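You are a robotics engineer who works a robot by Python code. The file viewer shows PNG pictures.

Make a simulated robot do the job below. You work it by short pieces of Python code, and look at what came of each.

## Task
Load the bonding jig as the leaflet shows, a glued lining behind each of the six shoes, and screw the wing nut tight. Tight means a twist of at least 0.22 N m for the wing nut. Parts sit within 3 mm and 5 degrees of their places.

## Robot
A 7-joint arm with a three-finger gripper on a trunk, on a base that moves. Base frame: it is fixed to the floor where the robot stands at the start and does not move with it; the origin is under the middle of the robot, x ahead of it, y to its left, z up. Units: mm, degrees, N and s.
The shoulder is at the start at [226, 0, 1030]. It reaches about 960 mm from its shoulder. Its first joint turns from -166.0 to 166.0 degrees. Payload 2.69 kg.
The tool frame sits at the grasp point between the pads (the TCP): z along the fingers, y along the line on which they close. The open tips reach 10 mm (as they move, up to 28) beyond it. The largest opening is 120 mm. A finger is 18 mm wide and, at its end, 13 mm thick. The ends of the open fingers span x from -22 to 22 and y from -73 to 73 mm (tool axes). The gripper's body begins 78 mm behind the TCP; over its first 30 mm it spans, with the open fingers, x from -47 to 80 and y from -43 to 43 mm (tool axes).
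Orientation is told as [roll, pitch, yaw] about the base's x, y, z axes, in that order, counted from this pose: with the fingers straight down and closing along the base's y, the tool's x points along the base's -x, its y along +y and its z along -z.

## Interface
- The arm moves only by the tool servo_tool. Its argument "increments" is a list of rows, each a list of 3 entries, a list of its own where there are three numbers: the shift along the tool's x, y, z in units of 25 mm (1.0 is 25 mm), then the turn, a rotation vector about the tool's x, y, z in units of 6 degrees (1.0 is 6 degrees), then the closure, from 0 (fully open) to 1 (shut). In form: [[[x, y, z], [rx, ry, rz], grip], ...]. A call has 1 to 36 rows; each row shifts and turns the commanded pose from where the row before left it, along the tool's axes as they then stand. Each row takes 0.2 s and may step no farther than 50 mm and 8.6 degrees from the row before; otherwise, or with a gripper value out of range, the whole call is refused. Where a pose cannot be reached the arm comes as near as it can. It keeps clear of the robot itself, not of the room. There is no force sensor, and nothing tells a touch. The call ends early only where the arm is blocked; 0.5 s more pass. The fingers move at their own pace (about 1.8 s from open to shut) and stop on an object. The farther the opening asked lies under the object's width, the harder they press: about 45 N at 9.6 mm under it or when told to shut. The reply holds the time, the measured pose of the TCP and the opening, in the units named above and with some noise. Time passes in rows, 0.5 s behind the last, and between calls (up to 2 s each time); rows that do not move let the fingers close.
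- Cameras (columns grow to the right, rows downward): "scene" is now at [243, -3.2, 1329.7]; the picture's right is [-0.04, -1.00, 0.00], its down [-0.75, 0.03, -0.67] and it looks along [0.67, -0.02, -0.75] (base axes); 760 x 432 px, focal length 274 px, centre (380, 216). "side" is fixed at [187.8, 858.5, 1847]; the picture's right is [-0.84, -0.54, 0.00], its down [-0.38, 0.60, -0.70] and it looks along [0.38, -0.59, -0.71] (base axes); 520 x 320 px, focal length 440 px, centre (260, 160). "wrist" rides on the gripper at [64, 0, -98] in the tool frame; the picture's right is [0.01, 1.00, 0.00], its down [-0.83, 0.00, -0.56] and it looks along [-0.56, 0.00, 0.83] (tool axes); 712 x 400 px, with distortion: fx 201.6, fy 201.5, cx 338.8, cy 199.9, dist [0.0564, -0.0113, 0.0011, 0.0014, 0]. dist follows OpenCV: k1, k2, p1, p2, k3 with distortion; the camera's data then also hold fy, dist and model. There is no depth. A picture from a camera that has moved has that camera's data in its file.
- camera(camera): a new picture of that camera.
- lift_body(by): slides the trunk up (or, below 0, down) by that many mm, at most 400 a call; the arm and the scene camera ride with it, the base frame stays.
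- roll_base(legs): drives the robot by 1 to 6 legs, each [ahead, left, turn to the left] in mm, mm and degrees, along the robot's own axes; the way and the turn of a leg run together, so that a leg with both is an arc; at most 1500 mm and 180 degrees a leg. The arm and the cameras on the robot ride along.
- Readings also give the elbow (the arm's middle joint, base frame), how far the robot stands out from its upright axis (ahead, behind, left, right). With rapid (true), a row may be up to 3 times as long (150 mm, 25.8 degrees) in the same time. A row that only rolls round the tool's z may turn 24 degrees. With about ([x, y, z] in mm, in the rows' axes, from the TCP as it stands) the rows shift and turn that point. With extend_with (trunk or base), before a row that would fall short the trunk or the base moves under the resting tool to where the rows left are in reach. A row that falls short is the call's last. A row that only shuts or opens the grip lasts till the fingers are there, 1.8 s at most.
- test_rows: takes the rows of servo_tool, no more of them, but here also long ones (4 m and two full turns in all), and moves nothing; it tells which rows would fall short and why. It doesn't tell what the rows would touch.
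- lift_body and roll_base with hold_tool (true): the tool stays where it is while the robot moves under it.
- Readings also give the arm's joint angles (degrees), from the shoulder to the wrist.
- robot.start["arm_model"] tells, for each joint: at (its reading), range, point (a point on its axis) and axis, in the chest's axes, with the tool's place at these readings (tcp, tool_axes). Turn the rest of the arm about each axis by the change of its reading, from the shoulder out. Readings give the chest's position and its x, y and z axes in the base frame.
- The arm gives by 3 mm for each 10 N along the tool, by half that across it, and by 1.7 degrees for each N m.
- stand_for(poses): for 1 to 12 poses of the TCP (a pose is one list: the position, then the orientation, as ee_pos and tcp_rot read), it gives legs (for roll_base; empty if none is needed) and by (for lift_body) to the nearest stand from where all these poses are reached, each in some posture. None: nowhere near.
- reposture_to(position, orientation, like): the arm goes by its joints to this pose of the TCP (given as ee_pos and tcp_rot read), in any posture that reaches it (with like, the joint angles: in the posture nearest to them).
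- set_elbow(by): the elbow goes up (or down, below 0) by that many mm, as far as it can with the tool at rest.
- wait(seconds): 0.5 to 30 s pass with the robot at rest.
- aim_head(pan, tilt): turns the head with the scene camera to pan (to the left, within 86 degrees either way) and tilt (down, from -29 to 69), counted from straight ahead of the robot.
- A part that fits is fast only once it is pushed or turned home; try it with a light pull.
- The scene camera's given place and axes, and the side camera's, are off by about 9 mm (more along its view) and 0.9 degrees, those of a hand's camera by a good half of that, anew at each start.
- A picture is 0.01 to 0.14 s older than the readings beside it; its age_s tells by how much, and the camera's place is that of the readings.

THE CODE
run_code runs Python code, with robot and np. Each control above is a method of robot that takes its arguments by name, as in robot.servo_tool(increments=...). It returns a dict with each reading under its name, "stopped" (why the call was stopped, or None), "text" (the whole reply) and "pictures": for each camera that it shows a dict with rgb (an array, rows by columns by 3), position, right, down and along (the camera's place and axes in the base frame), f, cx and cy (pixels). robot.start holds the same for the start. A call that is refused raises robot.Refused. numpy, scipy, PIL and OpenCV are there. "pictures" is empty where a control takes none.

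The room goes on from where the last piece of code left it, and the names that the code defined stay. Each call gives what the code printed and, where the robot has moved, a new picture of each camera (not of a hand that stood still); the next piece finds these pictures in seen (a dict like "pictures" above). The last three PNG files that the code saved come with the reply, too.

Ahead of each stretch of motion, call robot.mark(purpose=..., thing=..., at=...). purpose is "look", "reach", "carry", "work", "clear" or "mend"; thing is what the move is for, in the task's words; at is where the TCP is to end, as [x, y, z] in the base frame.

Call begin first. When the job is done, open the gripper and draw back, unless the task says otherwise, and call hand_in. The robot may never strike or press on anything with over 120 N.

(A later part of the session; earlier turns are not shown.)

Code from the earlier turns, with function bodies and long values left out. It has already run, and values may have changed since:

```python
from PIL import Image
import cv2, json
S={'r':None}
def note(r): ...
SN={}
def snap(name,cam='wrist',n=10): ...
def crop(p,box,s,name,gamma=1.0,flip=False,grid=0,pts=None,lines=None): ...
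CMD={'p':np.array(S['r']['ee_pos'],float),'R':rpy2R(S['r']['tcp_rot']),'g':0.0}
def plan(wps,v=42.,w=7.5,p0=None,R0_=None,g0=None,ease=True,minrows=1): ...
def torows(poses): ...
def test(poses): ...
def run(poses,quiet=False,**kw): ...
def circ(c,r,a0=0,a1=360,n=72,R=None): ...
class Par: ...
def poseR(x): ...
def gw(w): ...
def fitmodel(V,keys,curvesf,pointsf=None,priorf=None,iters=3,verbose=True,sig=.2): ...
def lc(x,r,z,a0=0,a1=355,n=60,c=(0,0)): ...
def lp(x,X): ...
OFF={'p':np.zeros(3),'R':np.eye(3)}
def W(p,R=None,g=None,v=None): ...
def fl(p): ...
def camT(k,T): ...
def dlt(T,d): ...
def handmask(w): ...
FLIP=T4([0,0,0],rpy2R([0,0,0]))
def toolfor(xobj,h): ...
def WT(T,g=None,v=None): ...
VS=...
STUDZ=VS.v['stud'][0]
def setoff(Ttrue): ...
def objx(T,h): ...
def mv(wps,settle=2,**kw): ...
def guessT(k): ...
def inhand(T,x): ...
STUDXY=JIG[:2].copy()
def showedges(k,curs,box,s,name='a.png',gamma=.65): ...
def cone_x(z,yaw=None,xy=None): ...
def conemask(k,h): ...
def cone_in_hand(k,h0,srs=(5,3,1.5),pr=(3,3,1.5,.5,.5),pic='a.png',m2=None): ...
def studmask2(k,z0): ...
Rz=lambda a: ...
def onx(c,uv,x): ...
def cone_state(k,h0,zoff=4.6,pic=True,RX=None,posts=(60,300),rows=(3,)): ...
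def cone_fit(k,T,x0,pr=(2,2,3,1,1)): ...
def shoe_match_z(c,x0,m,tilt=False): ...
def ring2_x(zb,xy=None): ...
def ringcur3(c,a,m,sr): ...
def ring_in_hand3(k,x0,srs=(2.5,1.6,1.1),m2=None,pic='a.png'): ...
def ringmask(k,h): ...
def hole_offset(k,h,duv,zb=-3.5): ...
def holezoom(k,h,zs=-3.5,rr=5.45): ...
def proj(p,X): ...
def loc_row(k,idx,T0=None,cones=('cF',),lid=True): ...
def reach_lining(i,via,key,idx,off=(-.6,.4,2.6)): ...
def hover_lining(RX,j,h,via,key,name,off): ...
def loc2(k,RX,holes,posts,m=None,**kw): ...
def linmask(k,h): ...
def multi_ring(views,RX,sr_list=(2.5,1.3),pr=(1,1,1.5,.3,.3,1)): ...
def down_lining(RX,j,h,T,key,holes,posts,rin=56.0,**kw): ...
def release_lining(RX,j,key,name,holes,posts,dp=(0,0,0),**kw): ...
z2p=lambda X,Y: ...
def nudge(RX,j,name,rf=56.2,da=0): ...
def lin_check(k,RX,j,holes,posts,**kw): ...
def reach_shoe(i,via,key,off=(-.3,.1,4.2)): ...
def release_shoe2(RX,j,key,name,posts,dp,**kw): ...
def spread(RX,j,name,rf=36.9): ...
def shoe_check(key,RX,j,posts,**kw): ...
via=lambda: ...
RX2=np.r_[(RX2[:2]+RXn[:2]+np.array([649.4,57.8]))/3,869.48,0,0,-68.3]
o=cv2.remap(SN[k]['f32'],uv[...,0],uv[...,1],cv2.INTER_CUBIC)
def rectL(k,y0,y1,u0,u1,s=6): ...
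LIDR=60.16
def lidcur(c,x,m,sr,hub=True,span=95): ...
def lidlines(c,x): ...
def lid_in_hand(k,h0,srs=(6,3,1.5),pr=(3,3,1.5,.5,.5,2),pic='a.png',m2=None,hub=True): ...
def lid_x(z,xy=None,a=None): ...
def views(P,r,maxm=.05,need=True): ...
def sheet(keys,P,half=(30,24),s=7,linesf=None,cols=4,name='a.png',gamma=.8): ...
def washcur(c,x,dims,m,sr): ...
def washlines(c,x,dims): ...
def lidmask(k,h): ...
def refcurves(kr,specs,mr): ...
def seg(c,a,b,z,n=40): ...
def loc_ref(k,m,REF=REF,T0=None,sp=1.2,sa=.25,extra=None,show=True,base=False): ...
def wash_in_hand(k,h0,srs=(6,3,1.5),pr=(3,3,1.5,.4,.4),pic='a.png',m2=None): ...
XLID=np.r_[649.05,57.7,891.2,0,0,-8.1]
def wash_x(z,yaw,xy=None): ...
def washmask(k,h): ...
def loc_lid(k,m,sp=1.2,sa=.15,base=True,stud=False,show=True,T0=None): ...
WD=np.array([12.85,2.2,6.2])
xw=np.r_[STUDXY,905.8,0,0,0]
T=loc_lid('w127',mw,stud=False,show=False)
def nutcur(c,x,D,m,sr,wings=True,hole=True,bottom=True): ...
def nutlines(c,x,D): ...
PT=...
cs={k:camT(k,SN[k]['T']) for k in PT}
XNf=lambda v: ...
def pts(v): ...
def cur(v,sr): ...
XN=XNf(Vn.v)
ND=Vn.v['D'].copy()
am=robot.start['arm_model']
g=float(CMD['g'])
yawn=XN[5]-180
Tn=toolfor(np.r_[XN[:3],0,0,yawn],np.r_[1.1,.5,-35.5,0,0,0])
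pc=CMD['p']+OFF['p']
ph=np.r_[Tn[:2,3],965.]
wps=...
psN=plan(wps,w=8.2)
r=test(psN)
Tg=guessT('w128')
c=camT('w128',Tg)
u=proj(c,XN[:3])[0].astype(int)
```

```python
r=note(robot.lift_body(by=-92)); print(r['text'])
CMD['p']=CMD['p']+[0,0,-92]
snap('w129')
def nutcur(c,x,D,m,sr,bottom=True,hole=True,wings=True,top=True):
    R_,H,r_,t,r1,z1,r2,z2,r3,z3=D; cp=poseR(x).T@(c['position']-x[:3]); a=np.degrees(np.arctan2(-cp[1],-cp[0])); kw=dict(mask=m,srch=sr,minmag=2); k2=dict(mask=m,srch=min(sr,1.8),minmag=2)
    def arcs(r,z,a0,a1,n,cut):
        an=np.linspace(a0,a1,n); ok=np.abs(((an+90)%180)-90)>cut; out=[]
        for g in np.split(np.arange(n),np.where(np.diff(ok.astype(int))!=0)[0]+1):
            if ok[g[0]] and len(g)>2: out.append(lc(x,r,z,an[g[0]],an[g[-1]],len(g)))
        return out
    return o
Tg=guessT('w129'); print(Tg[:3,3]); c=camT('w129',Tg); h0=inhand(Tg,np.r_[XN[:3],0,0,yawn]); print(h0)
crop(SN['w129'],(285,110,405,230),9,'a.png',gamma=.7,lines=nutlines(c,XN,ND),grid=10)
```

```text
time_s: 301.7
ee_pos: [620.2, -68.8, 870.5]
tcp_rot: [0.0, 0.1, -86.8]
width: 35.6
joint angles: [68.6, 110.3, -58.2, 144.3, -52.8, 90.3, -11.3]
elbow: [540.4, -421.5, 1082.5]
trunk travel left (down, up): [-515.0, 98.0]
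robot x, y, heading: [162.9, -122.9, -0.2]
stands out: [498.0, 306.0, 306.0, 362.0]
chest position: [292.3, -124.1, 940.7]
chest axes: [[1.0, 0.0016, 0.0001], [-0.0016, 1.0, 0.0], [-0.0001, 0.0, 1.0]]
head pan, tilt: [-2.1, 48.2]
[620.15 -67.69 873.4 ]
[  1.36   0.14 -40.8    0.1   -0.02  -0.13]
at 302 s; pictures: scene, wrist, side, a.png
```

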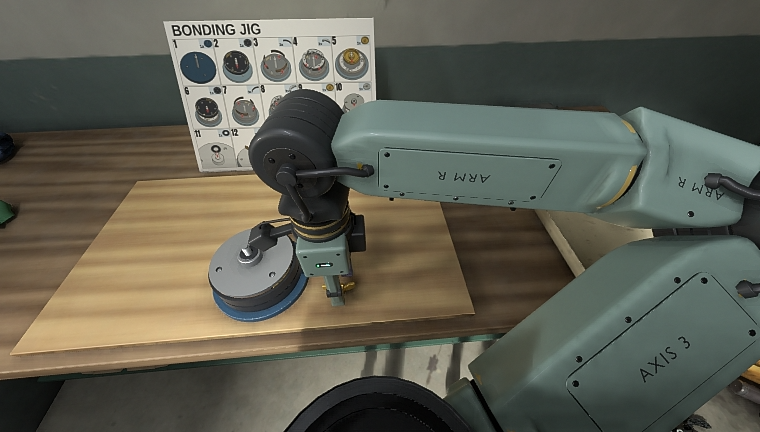

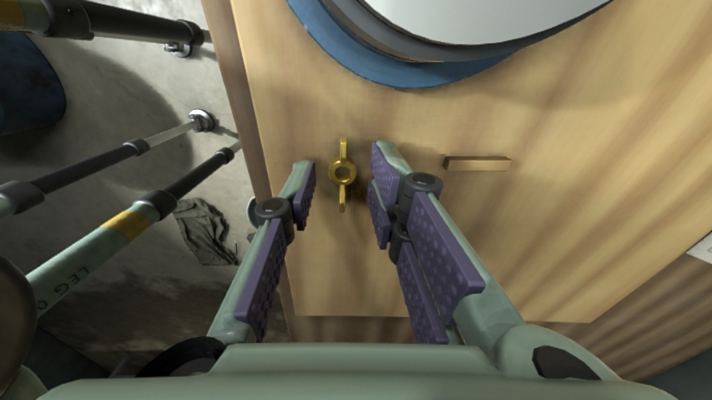

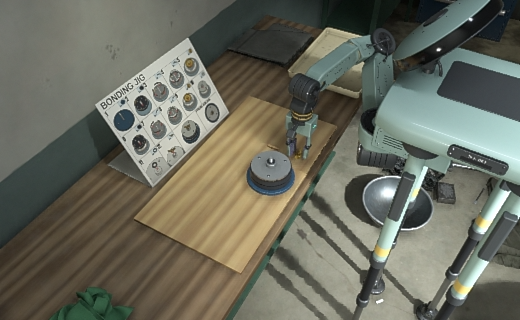

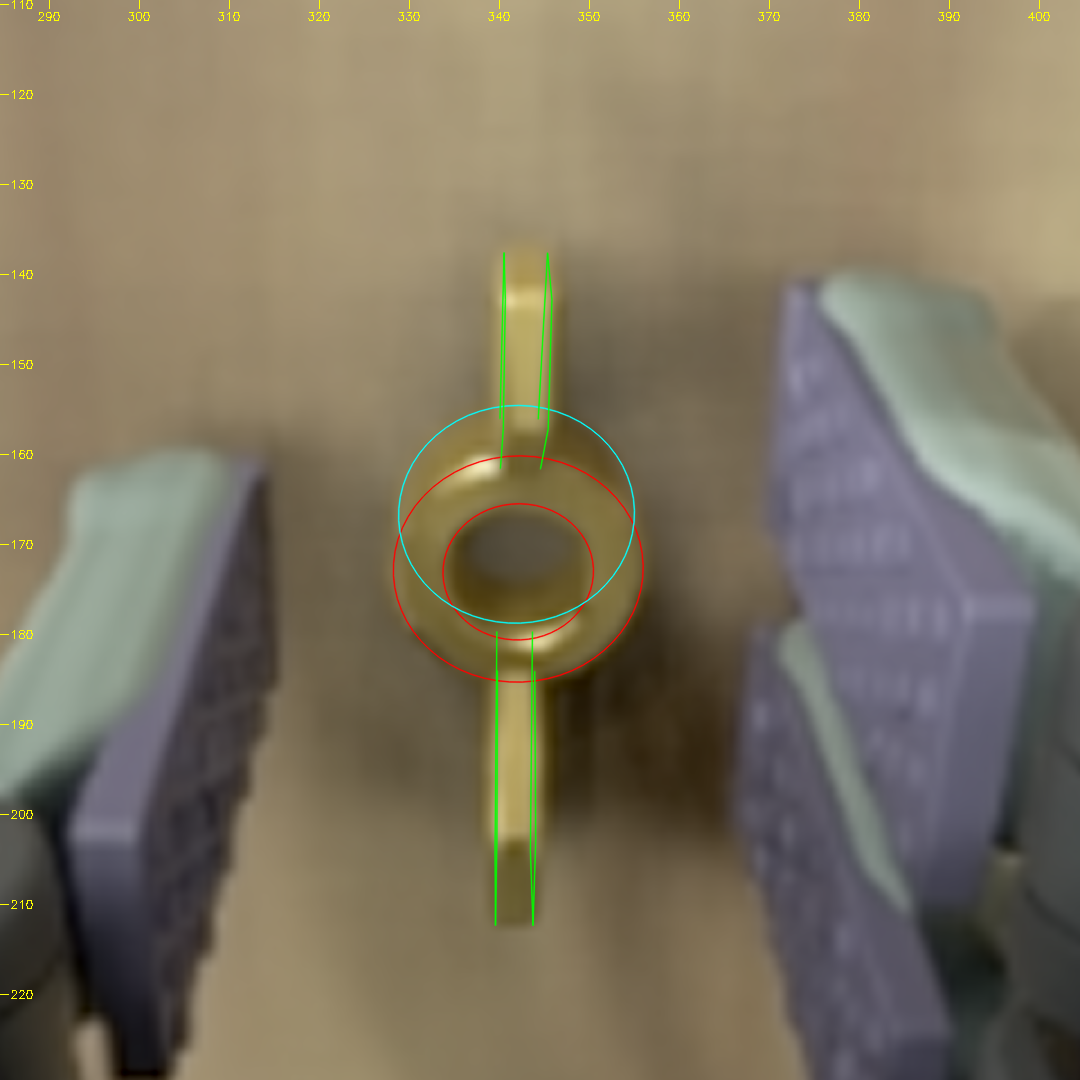

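```python
k='w129'; T0=guessT(k); mm=handmask(36); Vv=Par(d=np.zeros(6))
def cur(v,sr):
    c=camT(k,dlt(T0,v['d'])); kw=dict(mask=mm,srch=sr)
    return [(c,circ(VS.v['base'][:3],74.9,-140,-45,40),kw),(c,circ(XLID[:3],LIDR,-125,-30,40),kw),(c,circ([*RX2[:2],883.3],64.2,-125,-55,30),dict(mask=mm,srch=min(sr,2))),(c,lc(XN,ND[0],ND[1],110,160,8),dict(mask=mm,srch=1.5)),(c,lc(XN,ND[0],ND[1],200,250,8),dict(mask=mm,srch=1.5))]
for sr in (4,2,1.3): fitmodel(Vv,['d'],lambda v:cur(v,sr),None,lambda v:v['d']/np.array([1.2]*3+[.15]*3),iters=2,verbose=sr<1.5)
T=dlt(T0,Vv.v['d']); SN[k]['T']=T; h0=inhand(T,np.r_[XN[:3],0,0,yawn]); print(T[:3,3],h0)
showedges(k,cur(Vv.v,1.3),(270,0,630,230),4)
```

```text
d [-0.19  0.15  0.46  0.04 -0.45 -0.05] +- [0.08 0.02 0.09 0.05 0.06 0.04]
edges [(33, 0.11), (25, 0.1), (28, 0.11), (8, 0.55), (8, 0.09)]
[619.96 -67.55 873.86] [  1.54  -0.   -41.26  -0.35  -0.04  -0.08]
at 302 s; pictures: a.png
```

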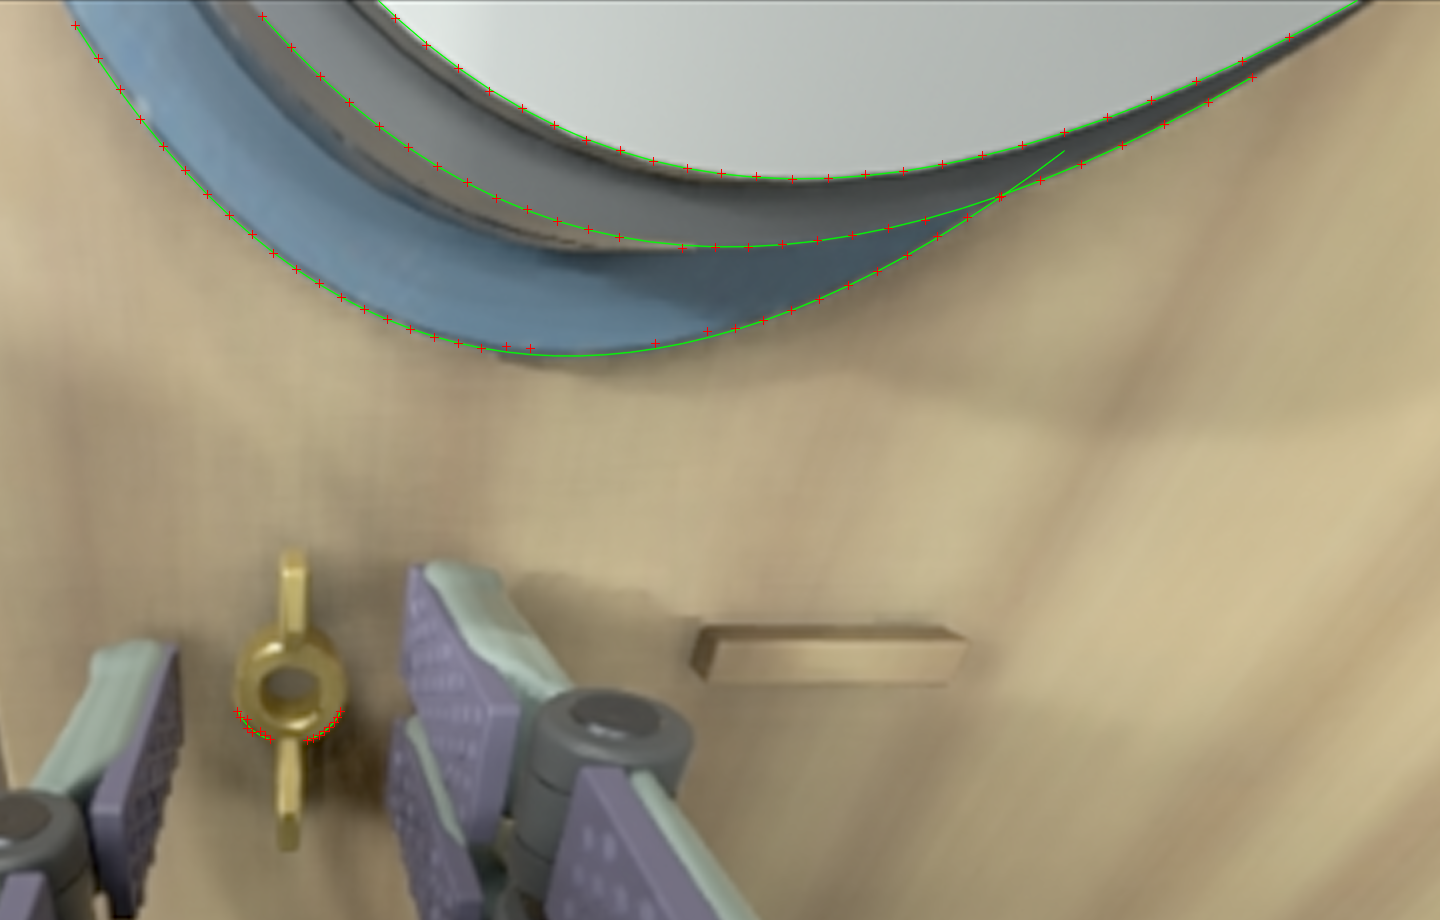

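```python
dp=T[:3,:3]@FLIP[:3,:3].T@np.r_[.25,-.3,0]; dp[2]=-8.8
p0=CMD['p'].copy(); R=CMD['R'].copy(); p=p0+dp
ps=[(p0+dp*.35,R,gw(33)),(p0+dp*.8,R,gw(30)),(p,R,gw(27)),(p,R,gw(22)),(p,R,gw(17)),(p,R,gw(8)),(p,R,gw(8))]
test(ps)
robot.mark(purpose='reach',thing='wing nut',at=fl(T[:3,3]+dp))
run(ps)
snap('w130')
c=camT('w130',FLIP); hN=np.r_[1.2,.6,-32.2,0,0,0]
a=crop(SN['w130'],(305,130,385,230),9,'a.png',gamma=.7,lines=nutlines(c,hN,ND),grid=10); b=crop(SN['w130'],(305,130,385,230),9,'a.png',gamma=.7); Image.fromarray(np.hstack([a,b])).save('a.png')
```

```text
7 rows: every row is in reach
t 304.2 pos [620.1, -69.1, 858.8] rot [0.0, 0.1, -86.8] w 17.4 err [ 0.86 -1.67 -1.5 ] [0.1  0.01 0.28] q [68.5, 109.9, -59.7, 145.4, -54.2, 89.3, -10.9] elb [540.8, -420.7, 1078.0] chest [292.4, -124.1, 940.7]
at 304 s; pictures: scene, wrist, side, a.png
```

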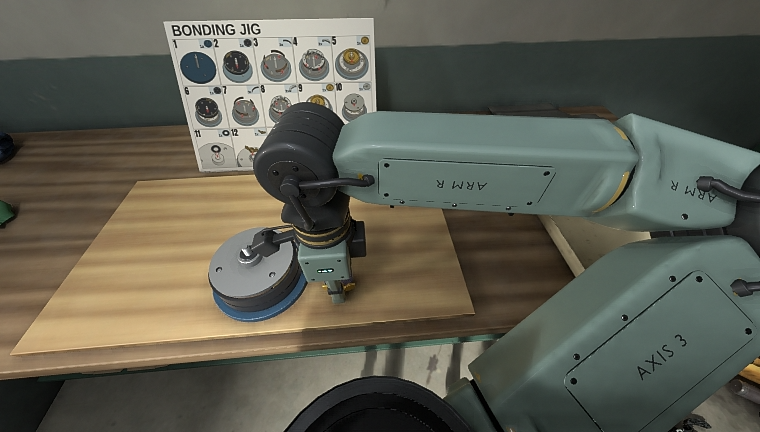

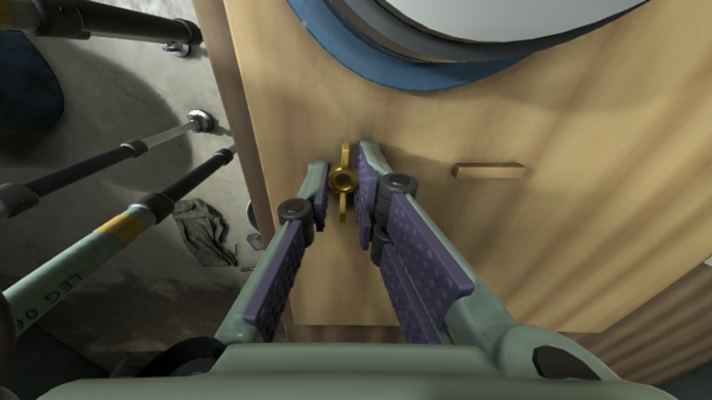

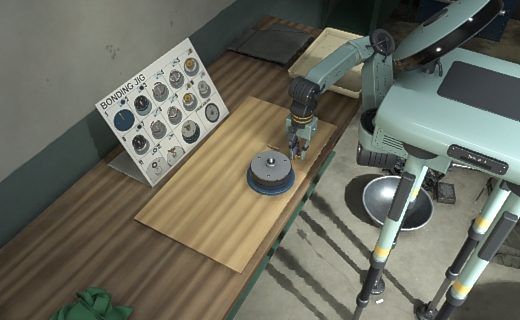

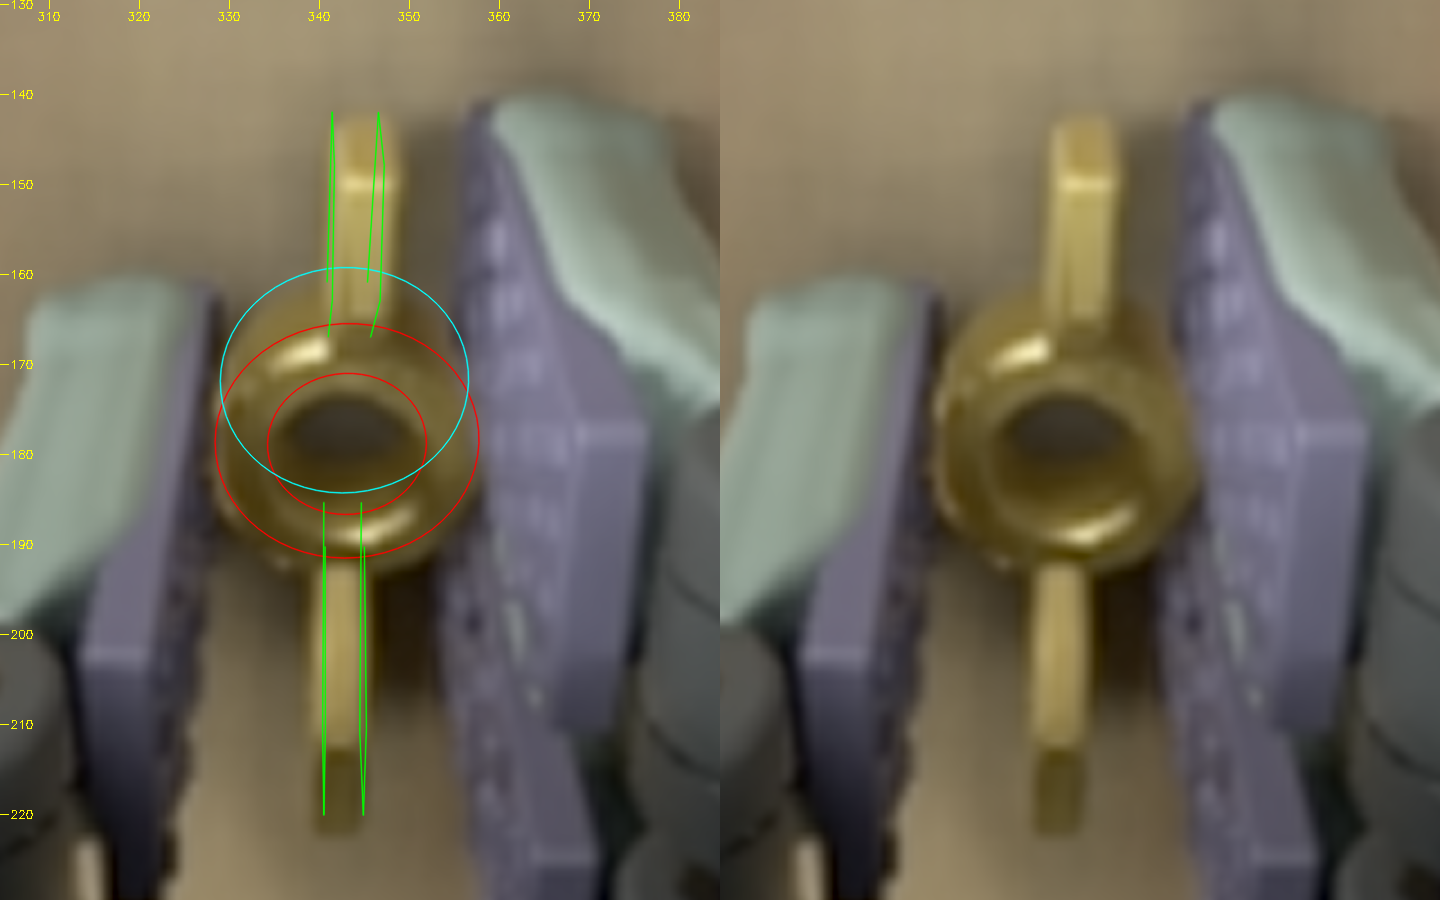

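```python
def nutcur(c,x,D,m,sr,bottom=True,hole=False):
    R_,H,r_,t,r1,z1,r2,z2,r3,z3=D; cp=poseR(x).T@(c['position']-x[:3]); a=np.degrees(np.arctan2(-cp[1],-cp[0])); kw=dict(mask=m,srch=sr,minmag=2); k2=dict(mask=m,srch=min(sr,1.8),minmag=2)
    s=1 if cp[0]<0 else -1; a0=0 if s>0 else 180
    ln=lambda A,B,n:lp(x,np.linspace(A,B,n))
    o=[(c,lc(x,R_,H,a0+22,a0+75,8),k2),(c,lc(x,R_,H,a0-75,a0-22,8),k2)]
    for y in (t/2,-t/2):
        o+=[(c,ln([s*(r3+1),y,z3],[s*(r2-1),y,z2],6),k2),(c,ln([s*(R_+1),y,H+3],[s*(r3-.7),y,z3-1],8),k2),(c,ln([-s*(r3+1),y,z3],[-s*(r2-.5),y,z2],8),k2)]
    o+=[(c,ln([s*r2,-t/4,z2],[s*r2,t/4,z2],4),kw),(c,ln([s*r3,-t/4,z3],[s*r3,t/4,z3],4),kw),(c,ln([-s*r1,-t/4,z1],[-s*r1,t/4,z1],4),kw)]
    return o
def nutmask(k,h,T=None):
    m=np.zeros((400,712),np.uint8); c=camT(k,FLIP if T is None else T); R_,H,r_,t,r1,z1,r2,z2,r3,z3=ND
    cv2.fillConvexPoly(m,cv2.convexHull(np.round(proj(c,np.vstack([lc(h,R_+.5,0),lc(h,R_+.5,H)]))).astype(np.int32)),1)
    for s in (1,-1): cv2.fillConvexPoly(m,cv2.convexHull(np.round(proj(c,lp(h,[[s*r,y,z] for y in (-2,2) for r,z in ((8,1),(r1+.5,z1-1),(r2+.5,z2+.5),(r3,z3+.5),(8,H))]))).astype(np.int32)),1)
    return cv2.dilate(m,np.ones((3,3),np.uint8))>0
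# refine the model with the two free views from above plus the old side views
ks=['w129']; Vn2=Par(p=np.r_[XN[:2],XN[5]],D=ND.copy(),o=np.zeros(3))
def cur2(v,sr):
    x=np.r_[v['p'][:2]+v['o'][:2],832.6,0,0,v['p'][2]+v['o'][2]]
    o=nutcur(camT('w129',SN['w129']['T']),x,v['D'],handmask(36),sr); x=XNf(v); D=v['D']
    for k in ('w52','w58'):
        kw=dict(srch=sr); c=cs[k]
        o+=[(c,lc(x,D[0],D[1],35,145,16),kw),(c,lc(x,D[0],0,-80,-25,12),kw),(c,lc(x,D[0],D[1],-140,-40,16),kw),(c,lc(x,D[2],D[1],-90,40,16),dict(srch=min(sr,2)))]
    return o
PT.pop('w77',None)
for sr in (2.5,1.5): fitmodel(Vn2,['p','D','o'],lambda v:cur2(v,sr),pts,lambda v:v['o']/1.,iters=2,verbose=sr<2)
ND=Vn2.v['D'].copy()
def nut_in_hand(k,h0,srs=(3,2,1.3),pr=(2,2,1.5,.7,.7,6),pic='a.png',m2=None):
    c=camT(k,FLIP); m=handmask(SN[k]['width']+1); Vv=Par(a=np.array(h0,float)); h0=np.array(h0,float)
    if m2 is not None: m=m|m2
    for sr in srs: fitmodel(Vv,['a'],lambda v:nutcur(c,v['a'],ND,m,sr),None,lambda v:(v['a']-h0)/np.array(pr),iters=2,verbose=sr==srs[-1])
    h=Vv.v['a'].copy()
    if pic:
        a=crop(SN[k],(305,130,385,230),9,pic,gamma=.7,lines=nutlines(c,h,ND)); b=crop(SN[k],(305,130,385,230),9,pic,gamma=.7); Image.fromarray(np.hstack([a,b])).save(pic)
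    return h
hN=nut_in_hand('w130',[1.3,.7,-30.2,0,0,-1.5]); print(hN)
```

```text
p [620.29 -69.04  92.83] +- [0.05 0.04 0.29]
D [ 9.37  9.79  5.65  3.51 24.75 11.17 24.48 21.34 16.12 21.5 ] +- [0.04 0.1  0.05 0.05 0.12 0.29 0.1  0.16 0.09 0.16]
o [-0.13 -0.14  0.62] +- [0.06 0.09 0.3 ]
edges [(8, 0.05), (8, 0.38), (6, 0.7), (8, 0.11), (8, 0.16), (6, 0.11), (8, 0.09), (8, 0.04), (4, 0.09), (4, 0.07), (4, 0.18), (16, 0.28), (12, 0.09), (16, 0.15), (16, 0.08), (16, 0.26), (12, 0.02), (16, 0.22), (16, 0.35)]
pts [[-0.9, -0.7], [-0.2, 0.1], [0.2, -0.6], [0.2, 0.6], [0.9, -1.4], [-0.2, -0.7], [-0.2, 0.1], [-0.8, 0.0], [0.1, -1.4], [0.2, 0.1], [0.9, -0.3], [-0.5, -0.2], [0.9, -0.1], [0.1, 0.6], [-0.2, -0.7], [0.2, 0.2], [-0.1, 0.2], [-0.6, -0.4], [0.1, -0.6], [-0.2, 0.2]]
a [  1.53   0.34 -30.17  -0.16  -0.15  -0.74] +- [0.3  0.13 0.34 0.36 0.55 0.08]
edges [(3, 0.22), (5, 0.32), (6, 0.21), (8, 0.17), (8, 0.04), (6, 0.04), (8, 0.14), (8, 0.34), (4, 0.11), (4, 0.02), (4, 0.16)]
[  1.53   0.34 -30.17  -0.16  -0.15  -0.74]
at 304 s; pictures: a.png
```

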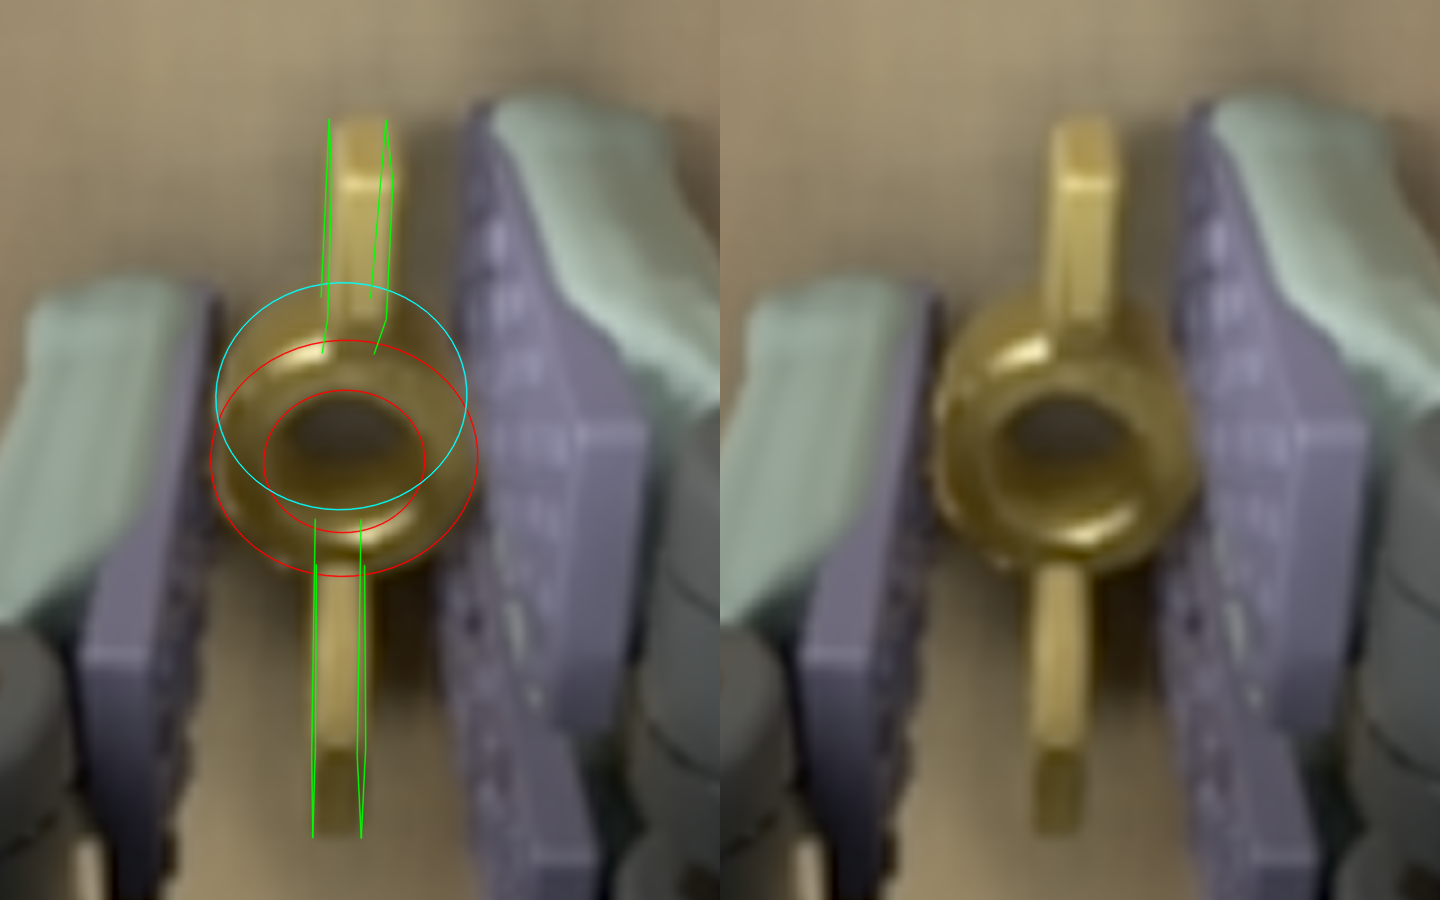

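```python
OFF['p']=np.array([-1.0,-1.8,3.4]); OFF['R']=np.eye(3)
def nut_x(zb,yaw,xy=None): return np.r_[STUDXY if xy is None else xy,zb,0,0,yaw]
hN0=np.r_[1.4,.45,-30.2,0,0,0]
y0=86
Th=toolfor(nut_x(STUDZ+3.5,y0),hN0); print(Th[:3,3])
p0=CMD['p']+OFF['p']
wps=[W(p0+[0,0,14]),W([624,-58,925],[0,0,-55]),W([634,-15,962],[0,0,0]),W([*Th[:2,3]+[-1,-4],964],[0,0,72]),WT(Th)]
psC=plan(wps,w=8.3); r=test(psC)
rows=torows(psC)+[[[0,0,0],[0,0,-1],float(CMD['g'])]]*8; print(robot.test_rows(increments=rows)['text'])
rows=torows(psC)+[[[0,0,0],[0,0,4*3],float(CMD['g'])]]*4+[[[0,0,0],[0,0,2],float(CMD['g'])]]*6; print(robot.test_rows(increments=rows)['text'])
```

```text
[649.63  56.1  954.9 ]
24 rows: every row is in reach
would fall short: row 27, 28, 29, 30, 31, 32 (row 27: joint 6, 7 at its end (1 is at the shoulder); short by 1.0 mm and 4.0 degrees; another posture of the arm reaches the last pose; with extend_with the robot looks for a place from which the rows are in reach)
would fall short: row 34 (row 34: joint 2, 7 at its end (1 is at the shoulder); short by 1.0 mm and 10.0 degrees; another posture of the arm reaches the last pose; with extend_with the robot looks for a place from which the rows are in reach)
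at 304 s; pictures: scene, wrist, side
```

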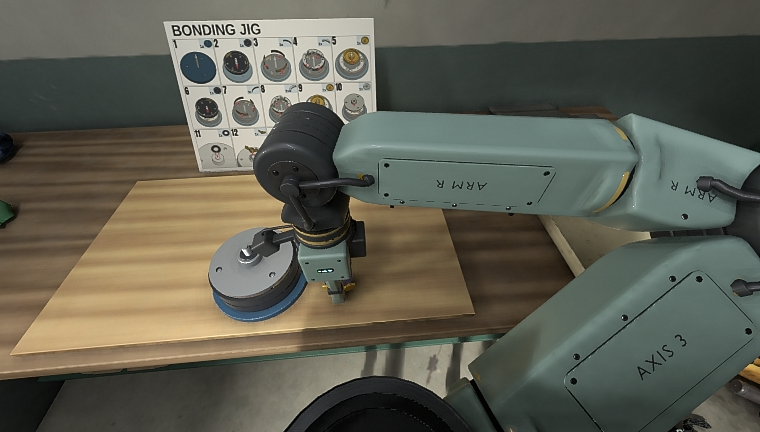

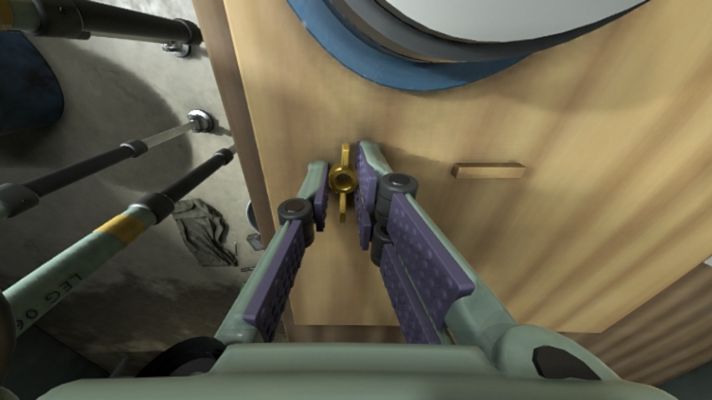

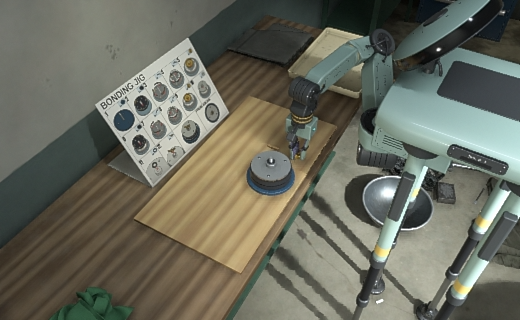

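```python
robot.mark(purpose='carry',thing='wing nut',at=fl(Th[:3,3]))
run(psC+[psC[-1]])
snap('w131')
hN2=nut_in_hand('w131',hN); print(hN2)
T=loc_lid('w131',nutmask('w131',hN2)); x=objx(T,hN2); print(x,STUDXY,T[:3,3]-CMD['p'])
c=camT('w131',T); L=[(proj(c,circ([*STUDXY,STUDZ],4.35)),(0,255,0)),(proj(c,lc(x,5.,0,0,360)),(0,255,255)),(proj(c,lc(x,5.,ND[1],0,360)),(255,0,0))]+washlines(c,xw,WD)[:1]
a=crop(SN['w131'],(320,140,368,200),14,'c.png',gamma=.6,lines=L); b=crop(SN['w131'],(320,140,368,200),14,'c.png',gamma=.6); Image.fromarray(np.hstack([a,b])).save('c.png')
```

```text
t 309.5 pos [651.2, 55.8, 952.2] rot [0.1, -0.1, 86.2] w 17.4 err [ 0.57 -2.1   0.7 ] [0.11 0.09 0.2 ] q [29.8, 103.3, -53.5, 123.5, -56.8, 110.7, -161.8] elb [703.7, -273.3, 1038.7] chest [291.5, -123.4, 937.9]
a [  1.31   0.92 -30.16   2.17  -0.1   -0.64] +- [0.3  0.13 0.37 0.41 0.54 0.12]
edges [(3, 0.15), (5, 0.04), (6, 0.71), (8, 0.28), (2, 1.37), (6, 0.38), (8, 0.06), (8, 0.11), (4, 0.15), (4, 0.19), (4, 0.03)]
[  1.31   0.92 -30.16   2.17  -0.1   -0.64]
d [ 1.43  0.64  0.2   0.2  -0.14  0.21] +- [0.11 0.08 0.09 0.05 0.07 0.06]
edges [(58, 0.11), (14, 0.11), (0, None), (14, 0.13), (28, 0.09)]
[650.32  57.38 925.27   0.48   2.18  85.7 ] [649.28  57.52] [ 0.54 -2.01  3.93]
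at 310 s; pictures: scene, wrist, side, a.png, b.png, c.png
```

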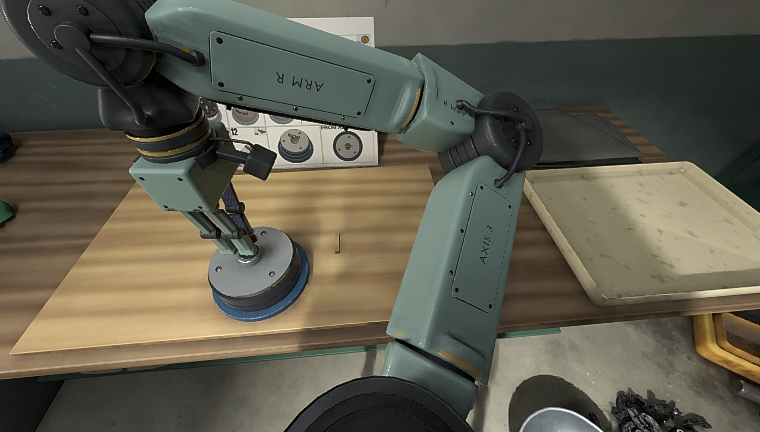

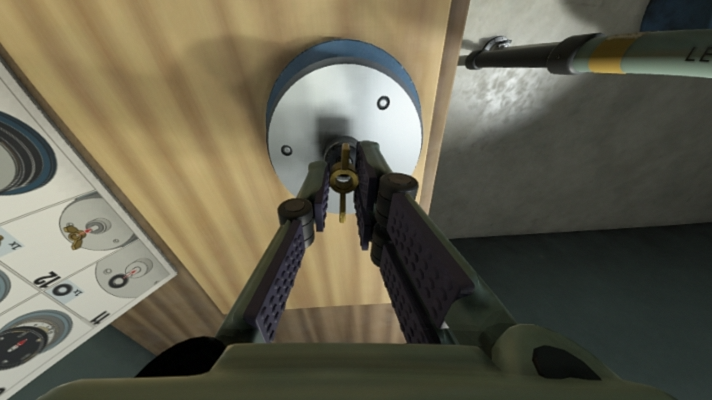

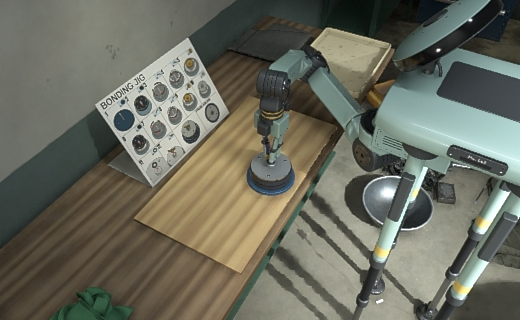

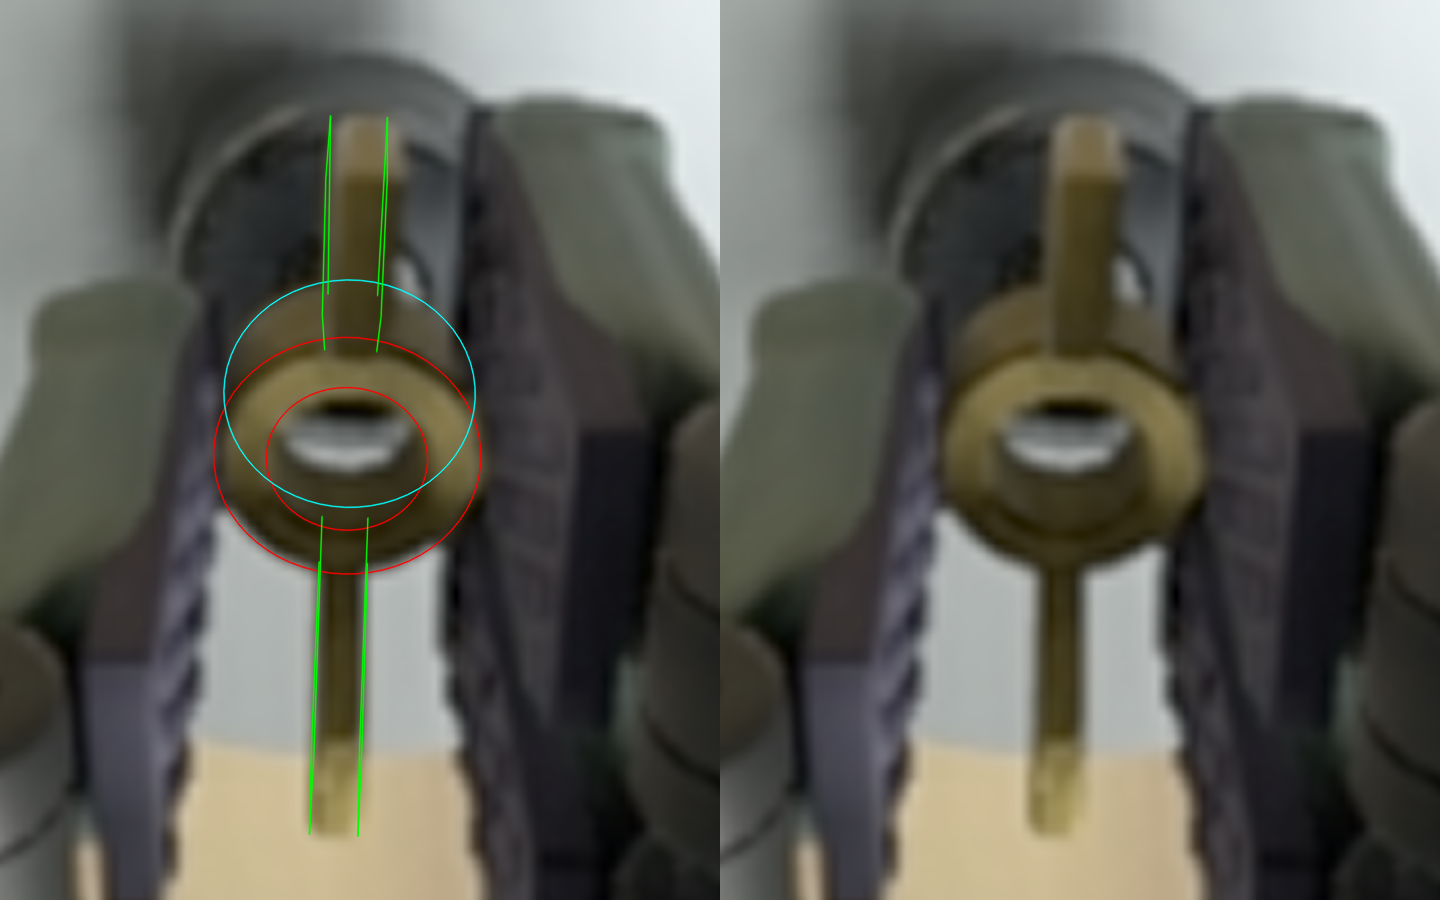

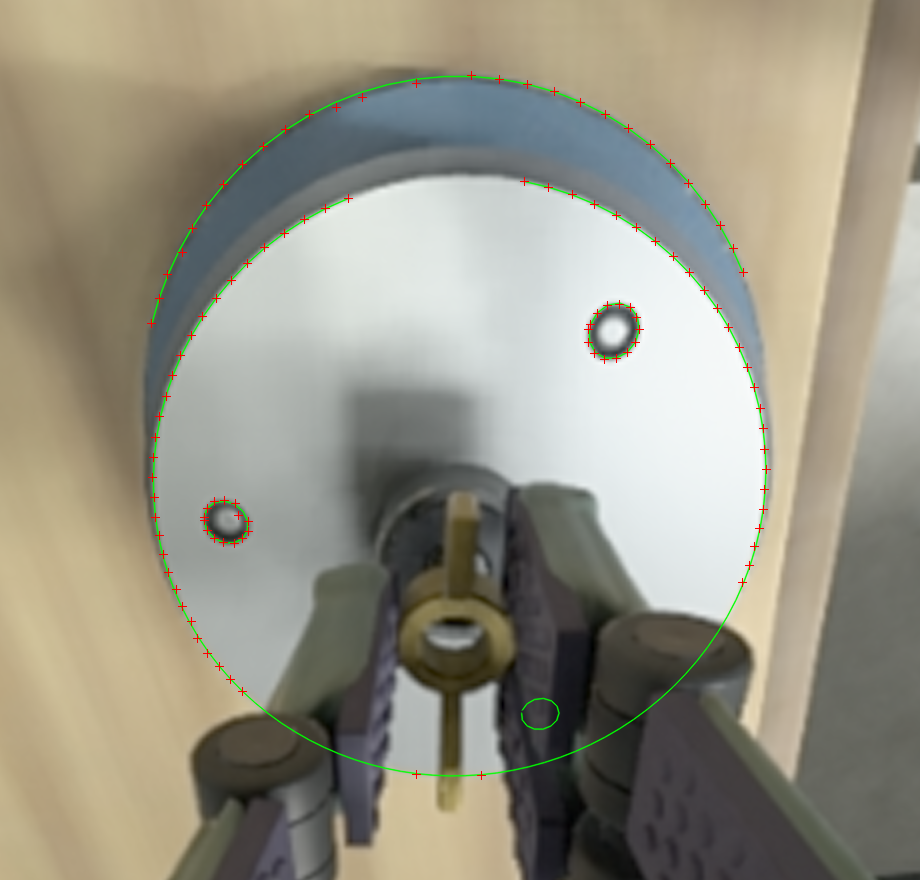

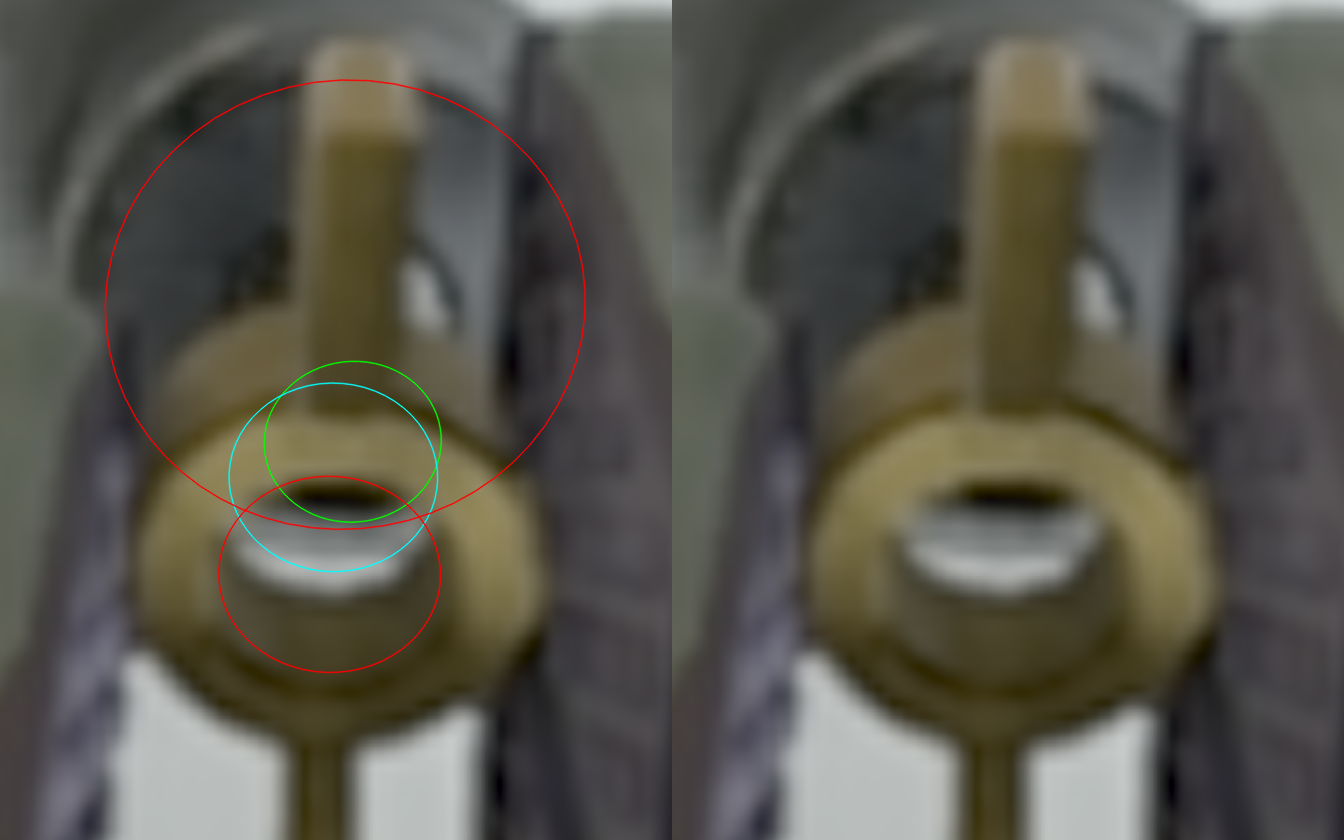

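```python
setoff(T); OFF['R']=np.eye(3)
hN0=np.r_[1.35,.65,-30.2,0,0,0]
Ta=toolfor(nut_x(STUDZ+2.2,y0),hN0); Tb=toolfor(nut_x(915.8,y0),hN0); print(Ta[:3,3]-T[:3,3])
robot.mark(purpose='carry',thing='wing nut',at=fl(Tb[:3,3]))
mv([WT(Ta,v=2),WT(Tb,v=2.5)],settle=1)
snap('w132')
hN3=nut_in_hand('w132',hN2,pic=None); print(hN3)
T=loc_lid('w132',nutmask('w132',hN3),show=False); x=objx(T,hN0); print(x,STUDXY,T[:3,3]-CMD['p'])
def nutview(k,T,x,name='c.png'):
    c=camT(k,T); L=[(proj(c,circ([*STUDXY,STUDZ],4.35)),(0,255,0)),(proj(c,lc(x,5.,0,0,360)),(0,255,255)),(proj(c,lc(x,5.,ND[1],0,360)),(255,0,0))]+washlines(c,xw,WD)[:1]
    a=crop(SN[k],(310,135,378,228),10,name,gamma=.6,lines=L); b=crop(SN[k],(310,135,378,228),10,name,gamma=.6); Image.fromarray(np.hstack([a,b])).save(name)
nutview('w132',T,x)
```

```text
[-1.33  0.25 -1.83]
t 311.2 pos [650.2, 57.3, 942.3] rot [0.0, -0.1, 86.1] w 17.4 err [ 0.9  -0.85  0.23] [ 0.1  -0.01  0.1 ] q [32.2, 105.8, -55.8, 124.8, -56.2, 106.7, -163.6] elb [694.6, -279.9, 1055.8] chest [291.5, -123.4, 937.4]
a [ -0.27   0.85 -27.73   1.99  -2.6   -0.52] +- [0.4  0.11 0.4  0.32 0.92 0.1 ]
edges [(3, 0.1), (5, 0.15), (6, 0.22), (8, 0.12), (3, 1.19), (6, 0.28), (8, 0.07), (8, 0.18), (4, 0.41), (4, 0.07), (4, 0.05)]
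[ -0.27   0.85 -27.73   1.99  -2.6   -0.52]
d [ 0.21 -0.1  -0.    0.22 -0.2   0.09] +- [0.09 0.07 0.07 0.05 0.07 0.06]
edges [(57, 0.08), (13, 0.13), (0, None), (14, 0.12), (28, 0.13)]
[649.02  57.38 915.66   0.26  -0.11  86.13] [649.28  57.52] [ 0.23 -2.29  3.78]
at 311 s; pictures: scene, wrist, side, c.png
```

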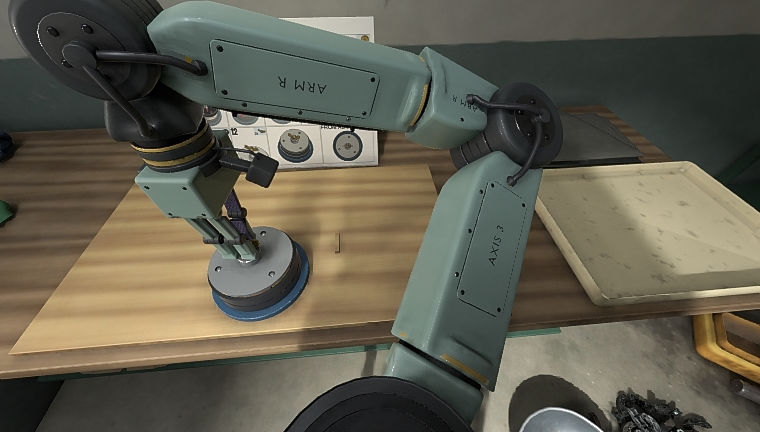

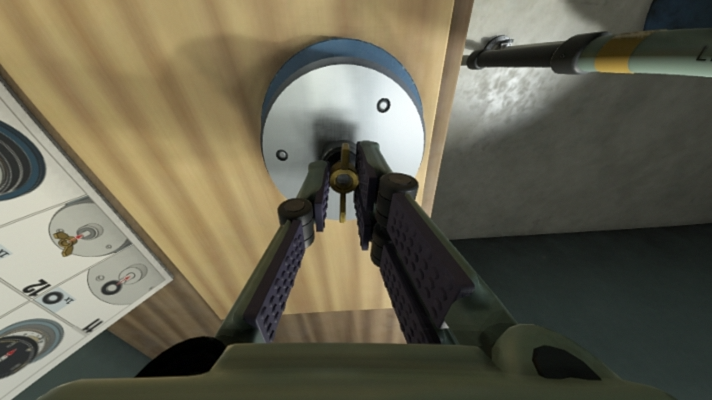

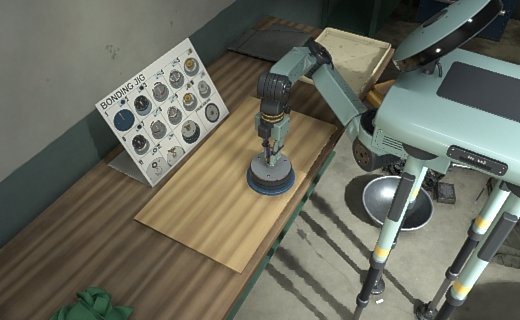

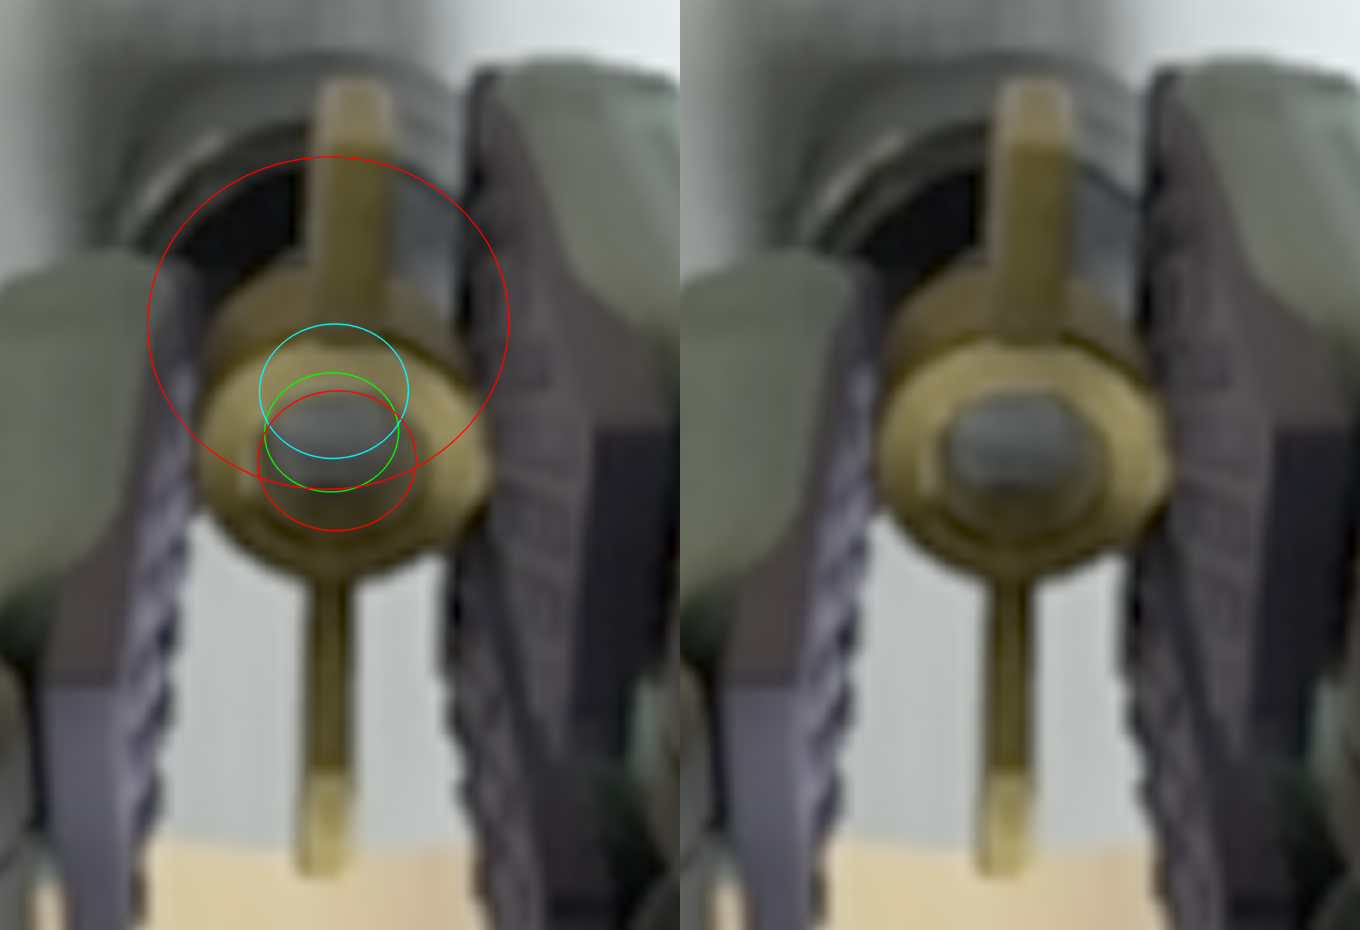

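```python
p=CMD['p'].copy(); R=CMD['R'].copy(); g=CMD['g']; d=np.array([.2,.1,0])
robot.mark(purpose='carry',thing='wing nut',at=fl(T[:3,3]+[0,0,-4.5]))
run([(p+d+[0,0,z],R,g) for z in (-1.5,-3.2,-4.5,-4.5)])
snap('w133')
T=loc_lid('w133',nutmask('w133',hN0),show=False); x=objx(T,hN0); print(x,STUDXY,T[:3,3]-CMD['p'])
nutview('w133',T,x)
```

```text
t 312.1 pos [651.0, 56.8, 940.1] rot [0.0, -0.1, 86.2] w 17.4 err [ 1.5  -1.45  2.53] [ 0.1  -0.01  0.2 ] q [32.3, 105.6, -55.9, 124.9, -56.5, 106.6, -163.6] elb [697.0, -280.8, 1055.5] chest [291.2, -123.5, 937.6]
d [ 0.01 -0.17  1.65  0.24 -0.22  0.11] +- [0.09 0.07 0.08 0.05 0.07 0.06]
edges [(56, 0.07), (14, 0.15), (0, None), (14, 0.16), (28, 0.14)]
[649.28  57.17 914.14   0.28  -0.14  86.2 ] [649.28  57.52] [ 0.27 -2.61  6.76]
at 312 s; pictures: scene, wrist, side, c.png
```

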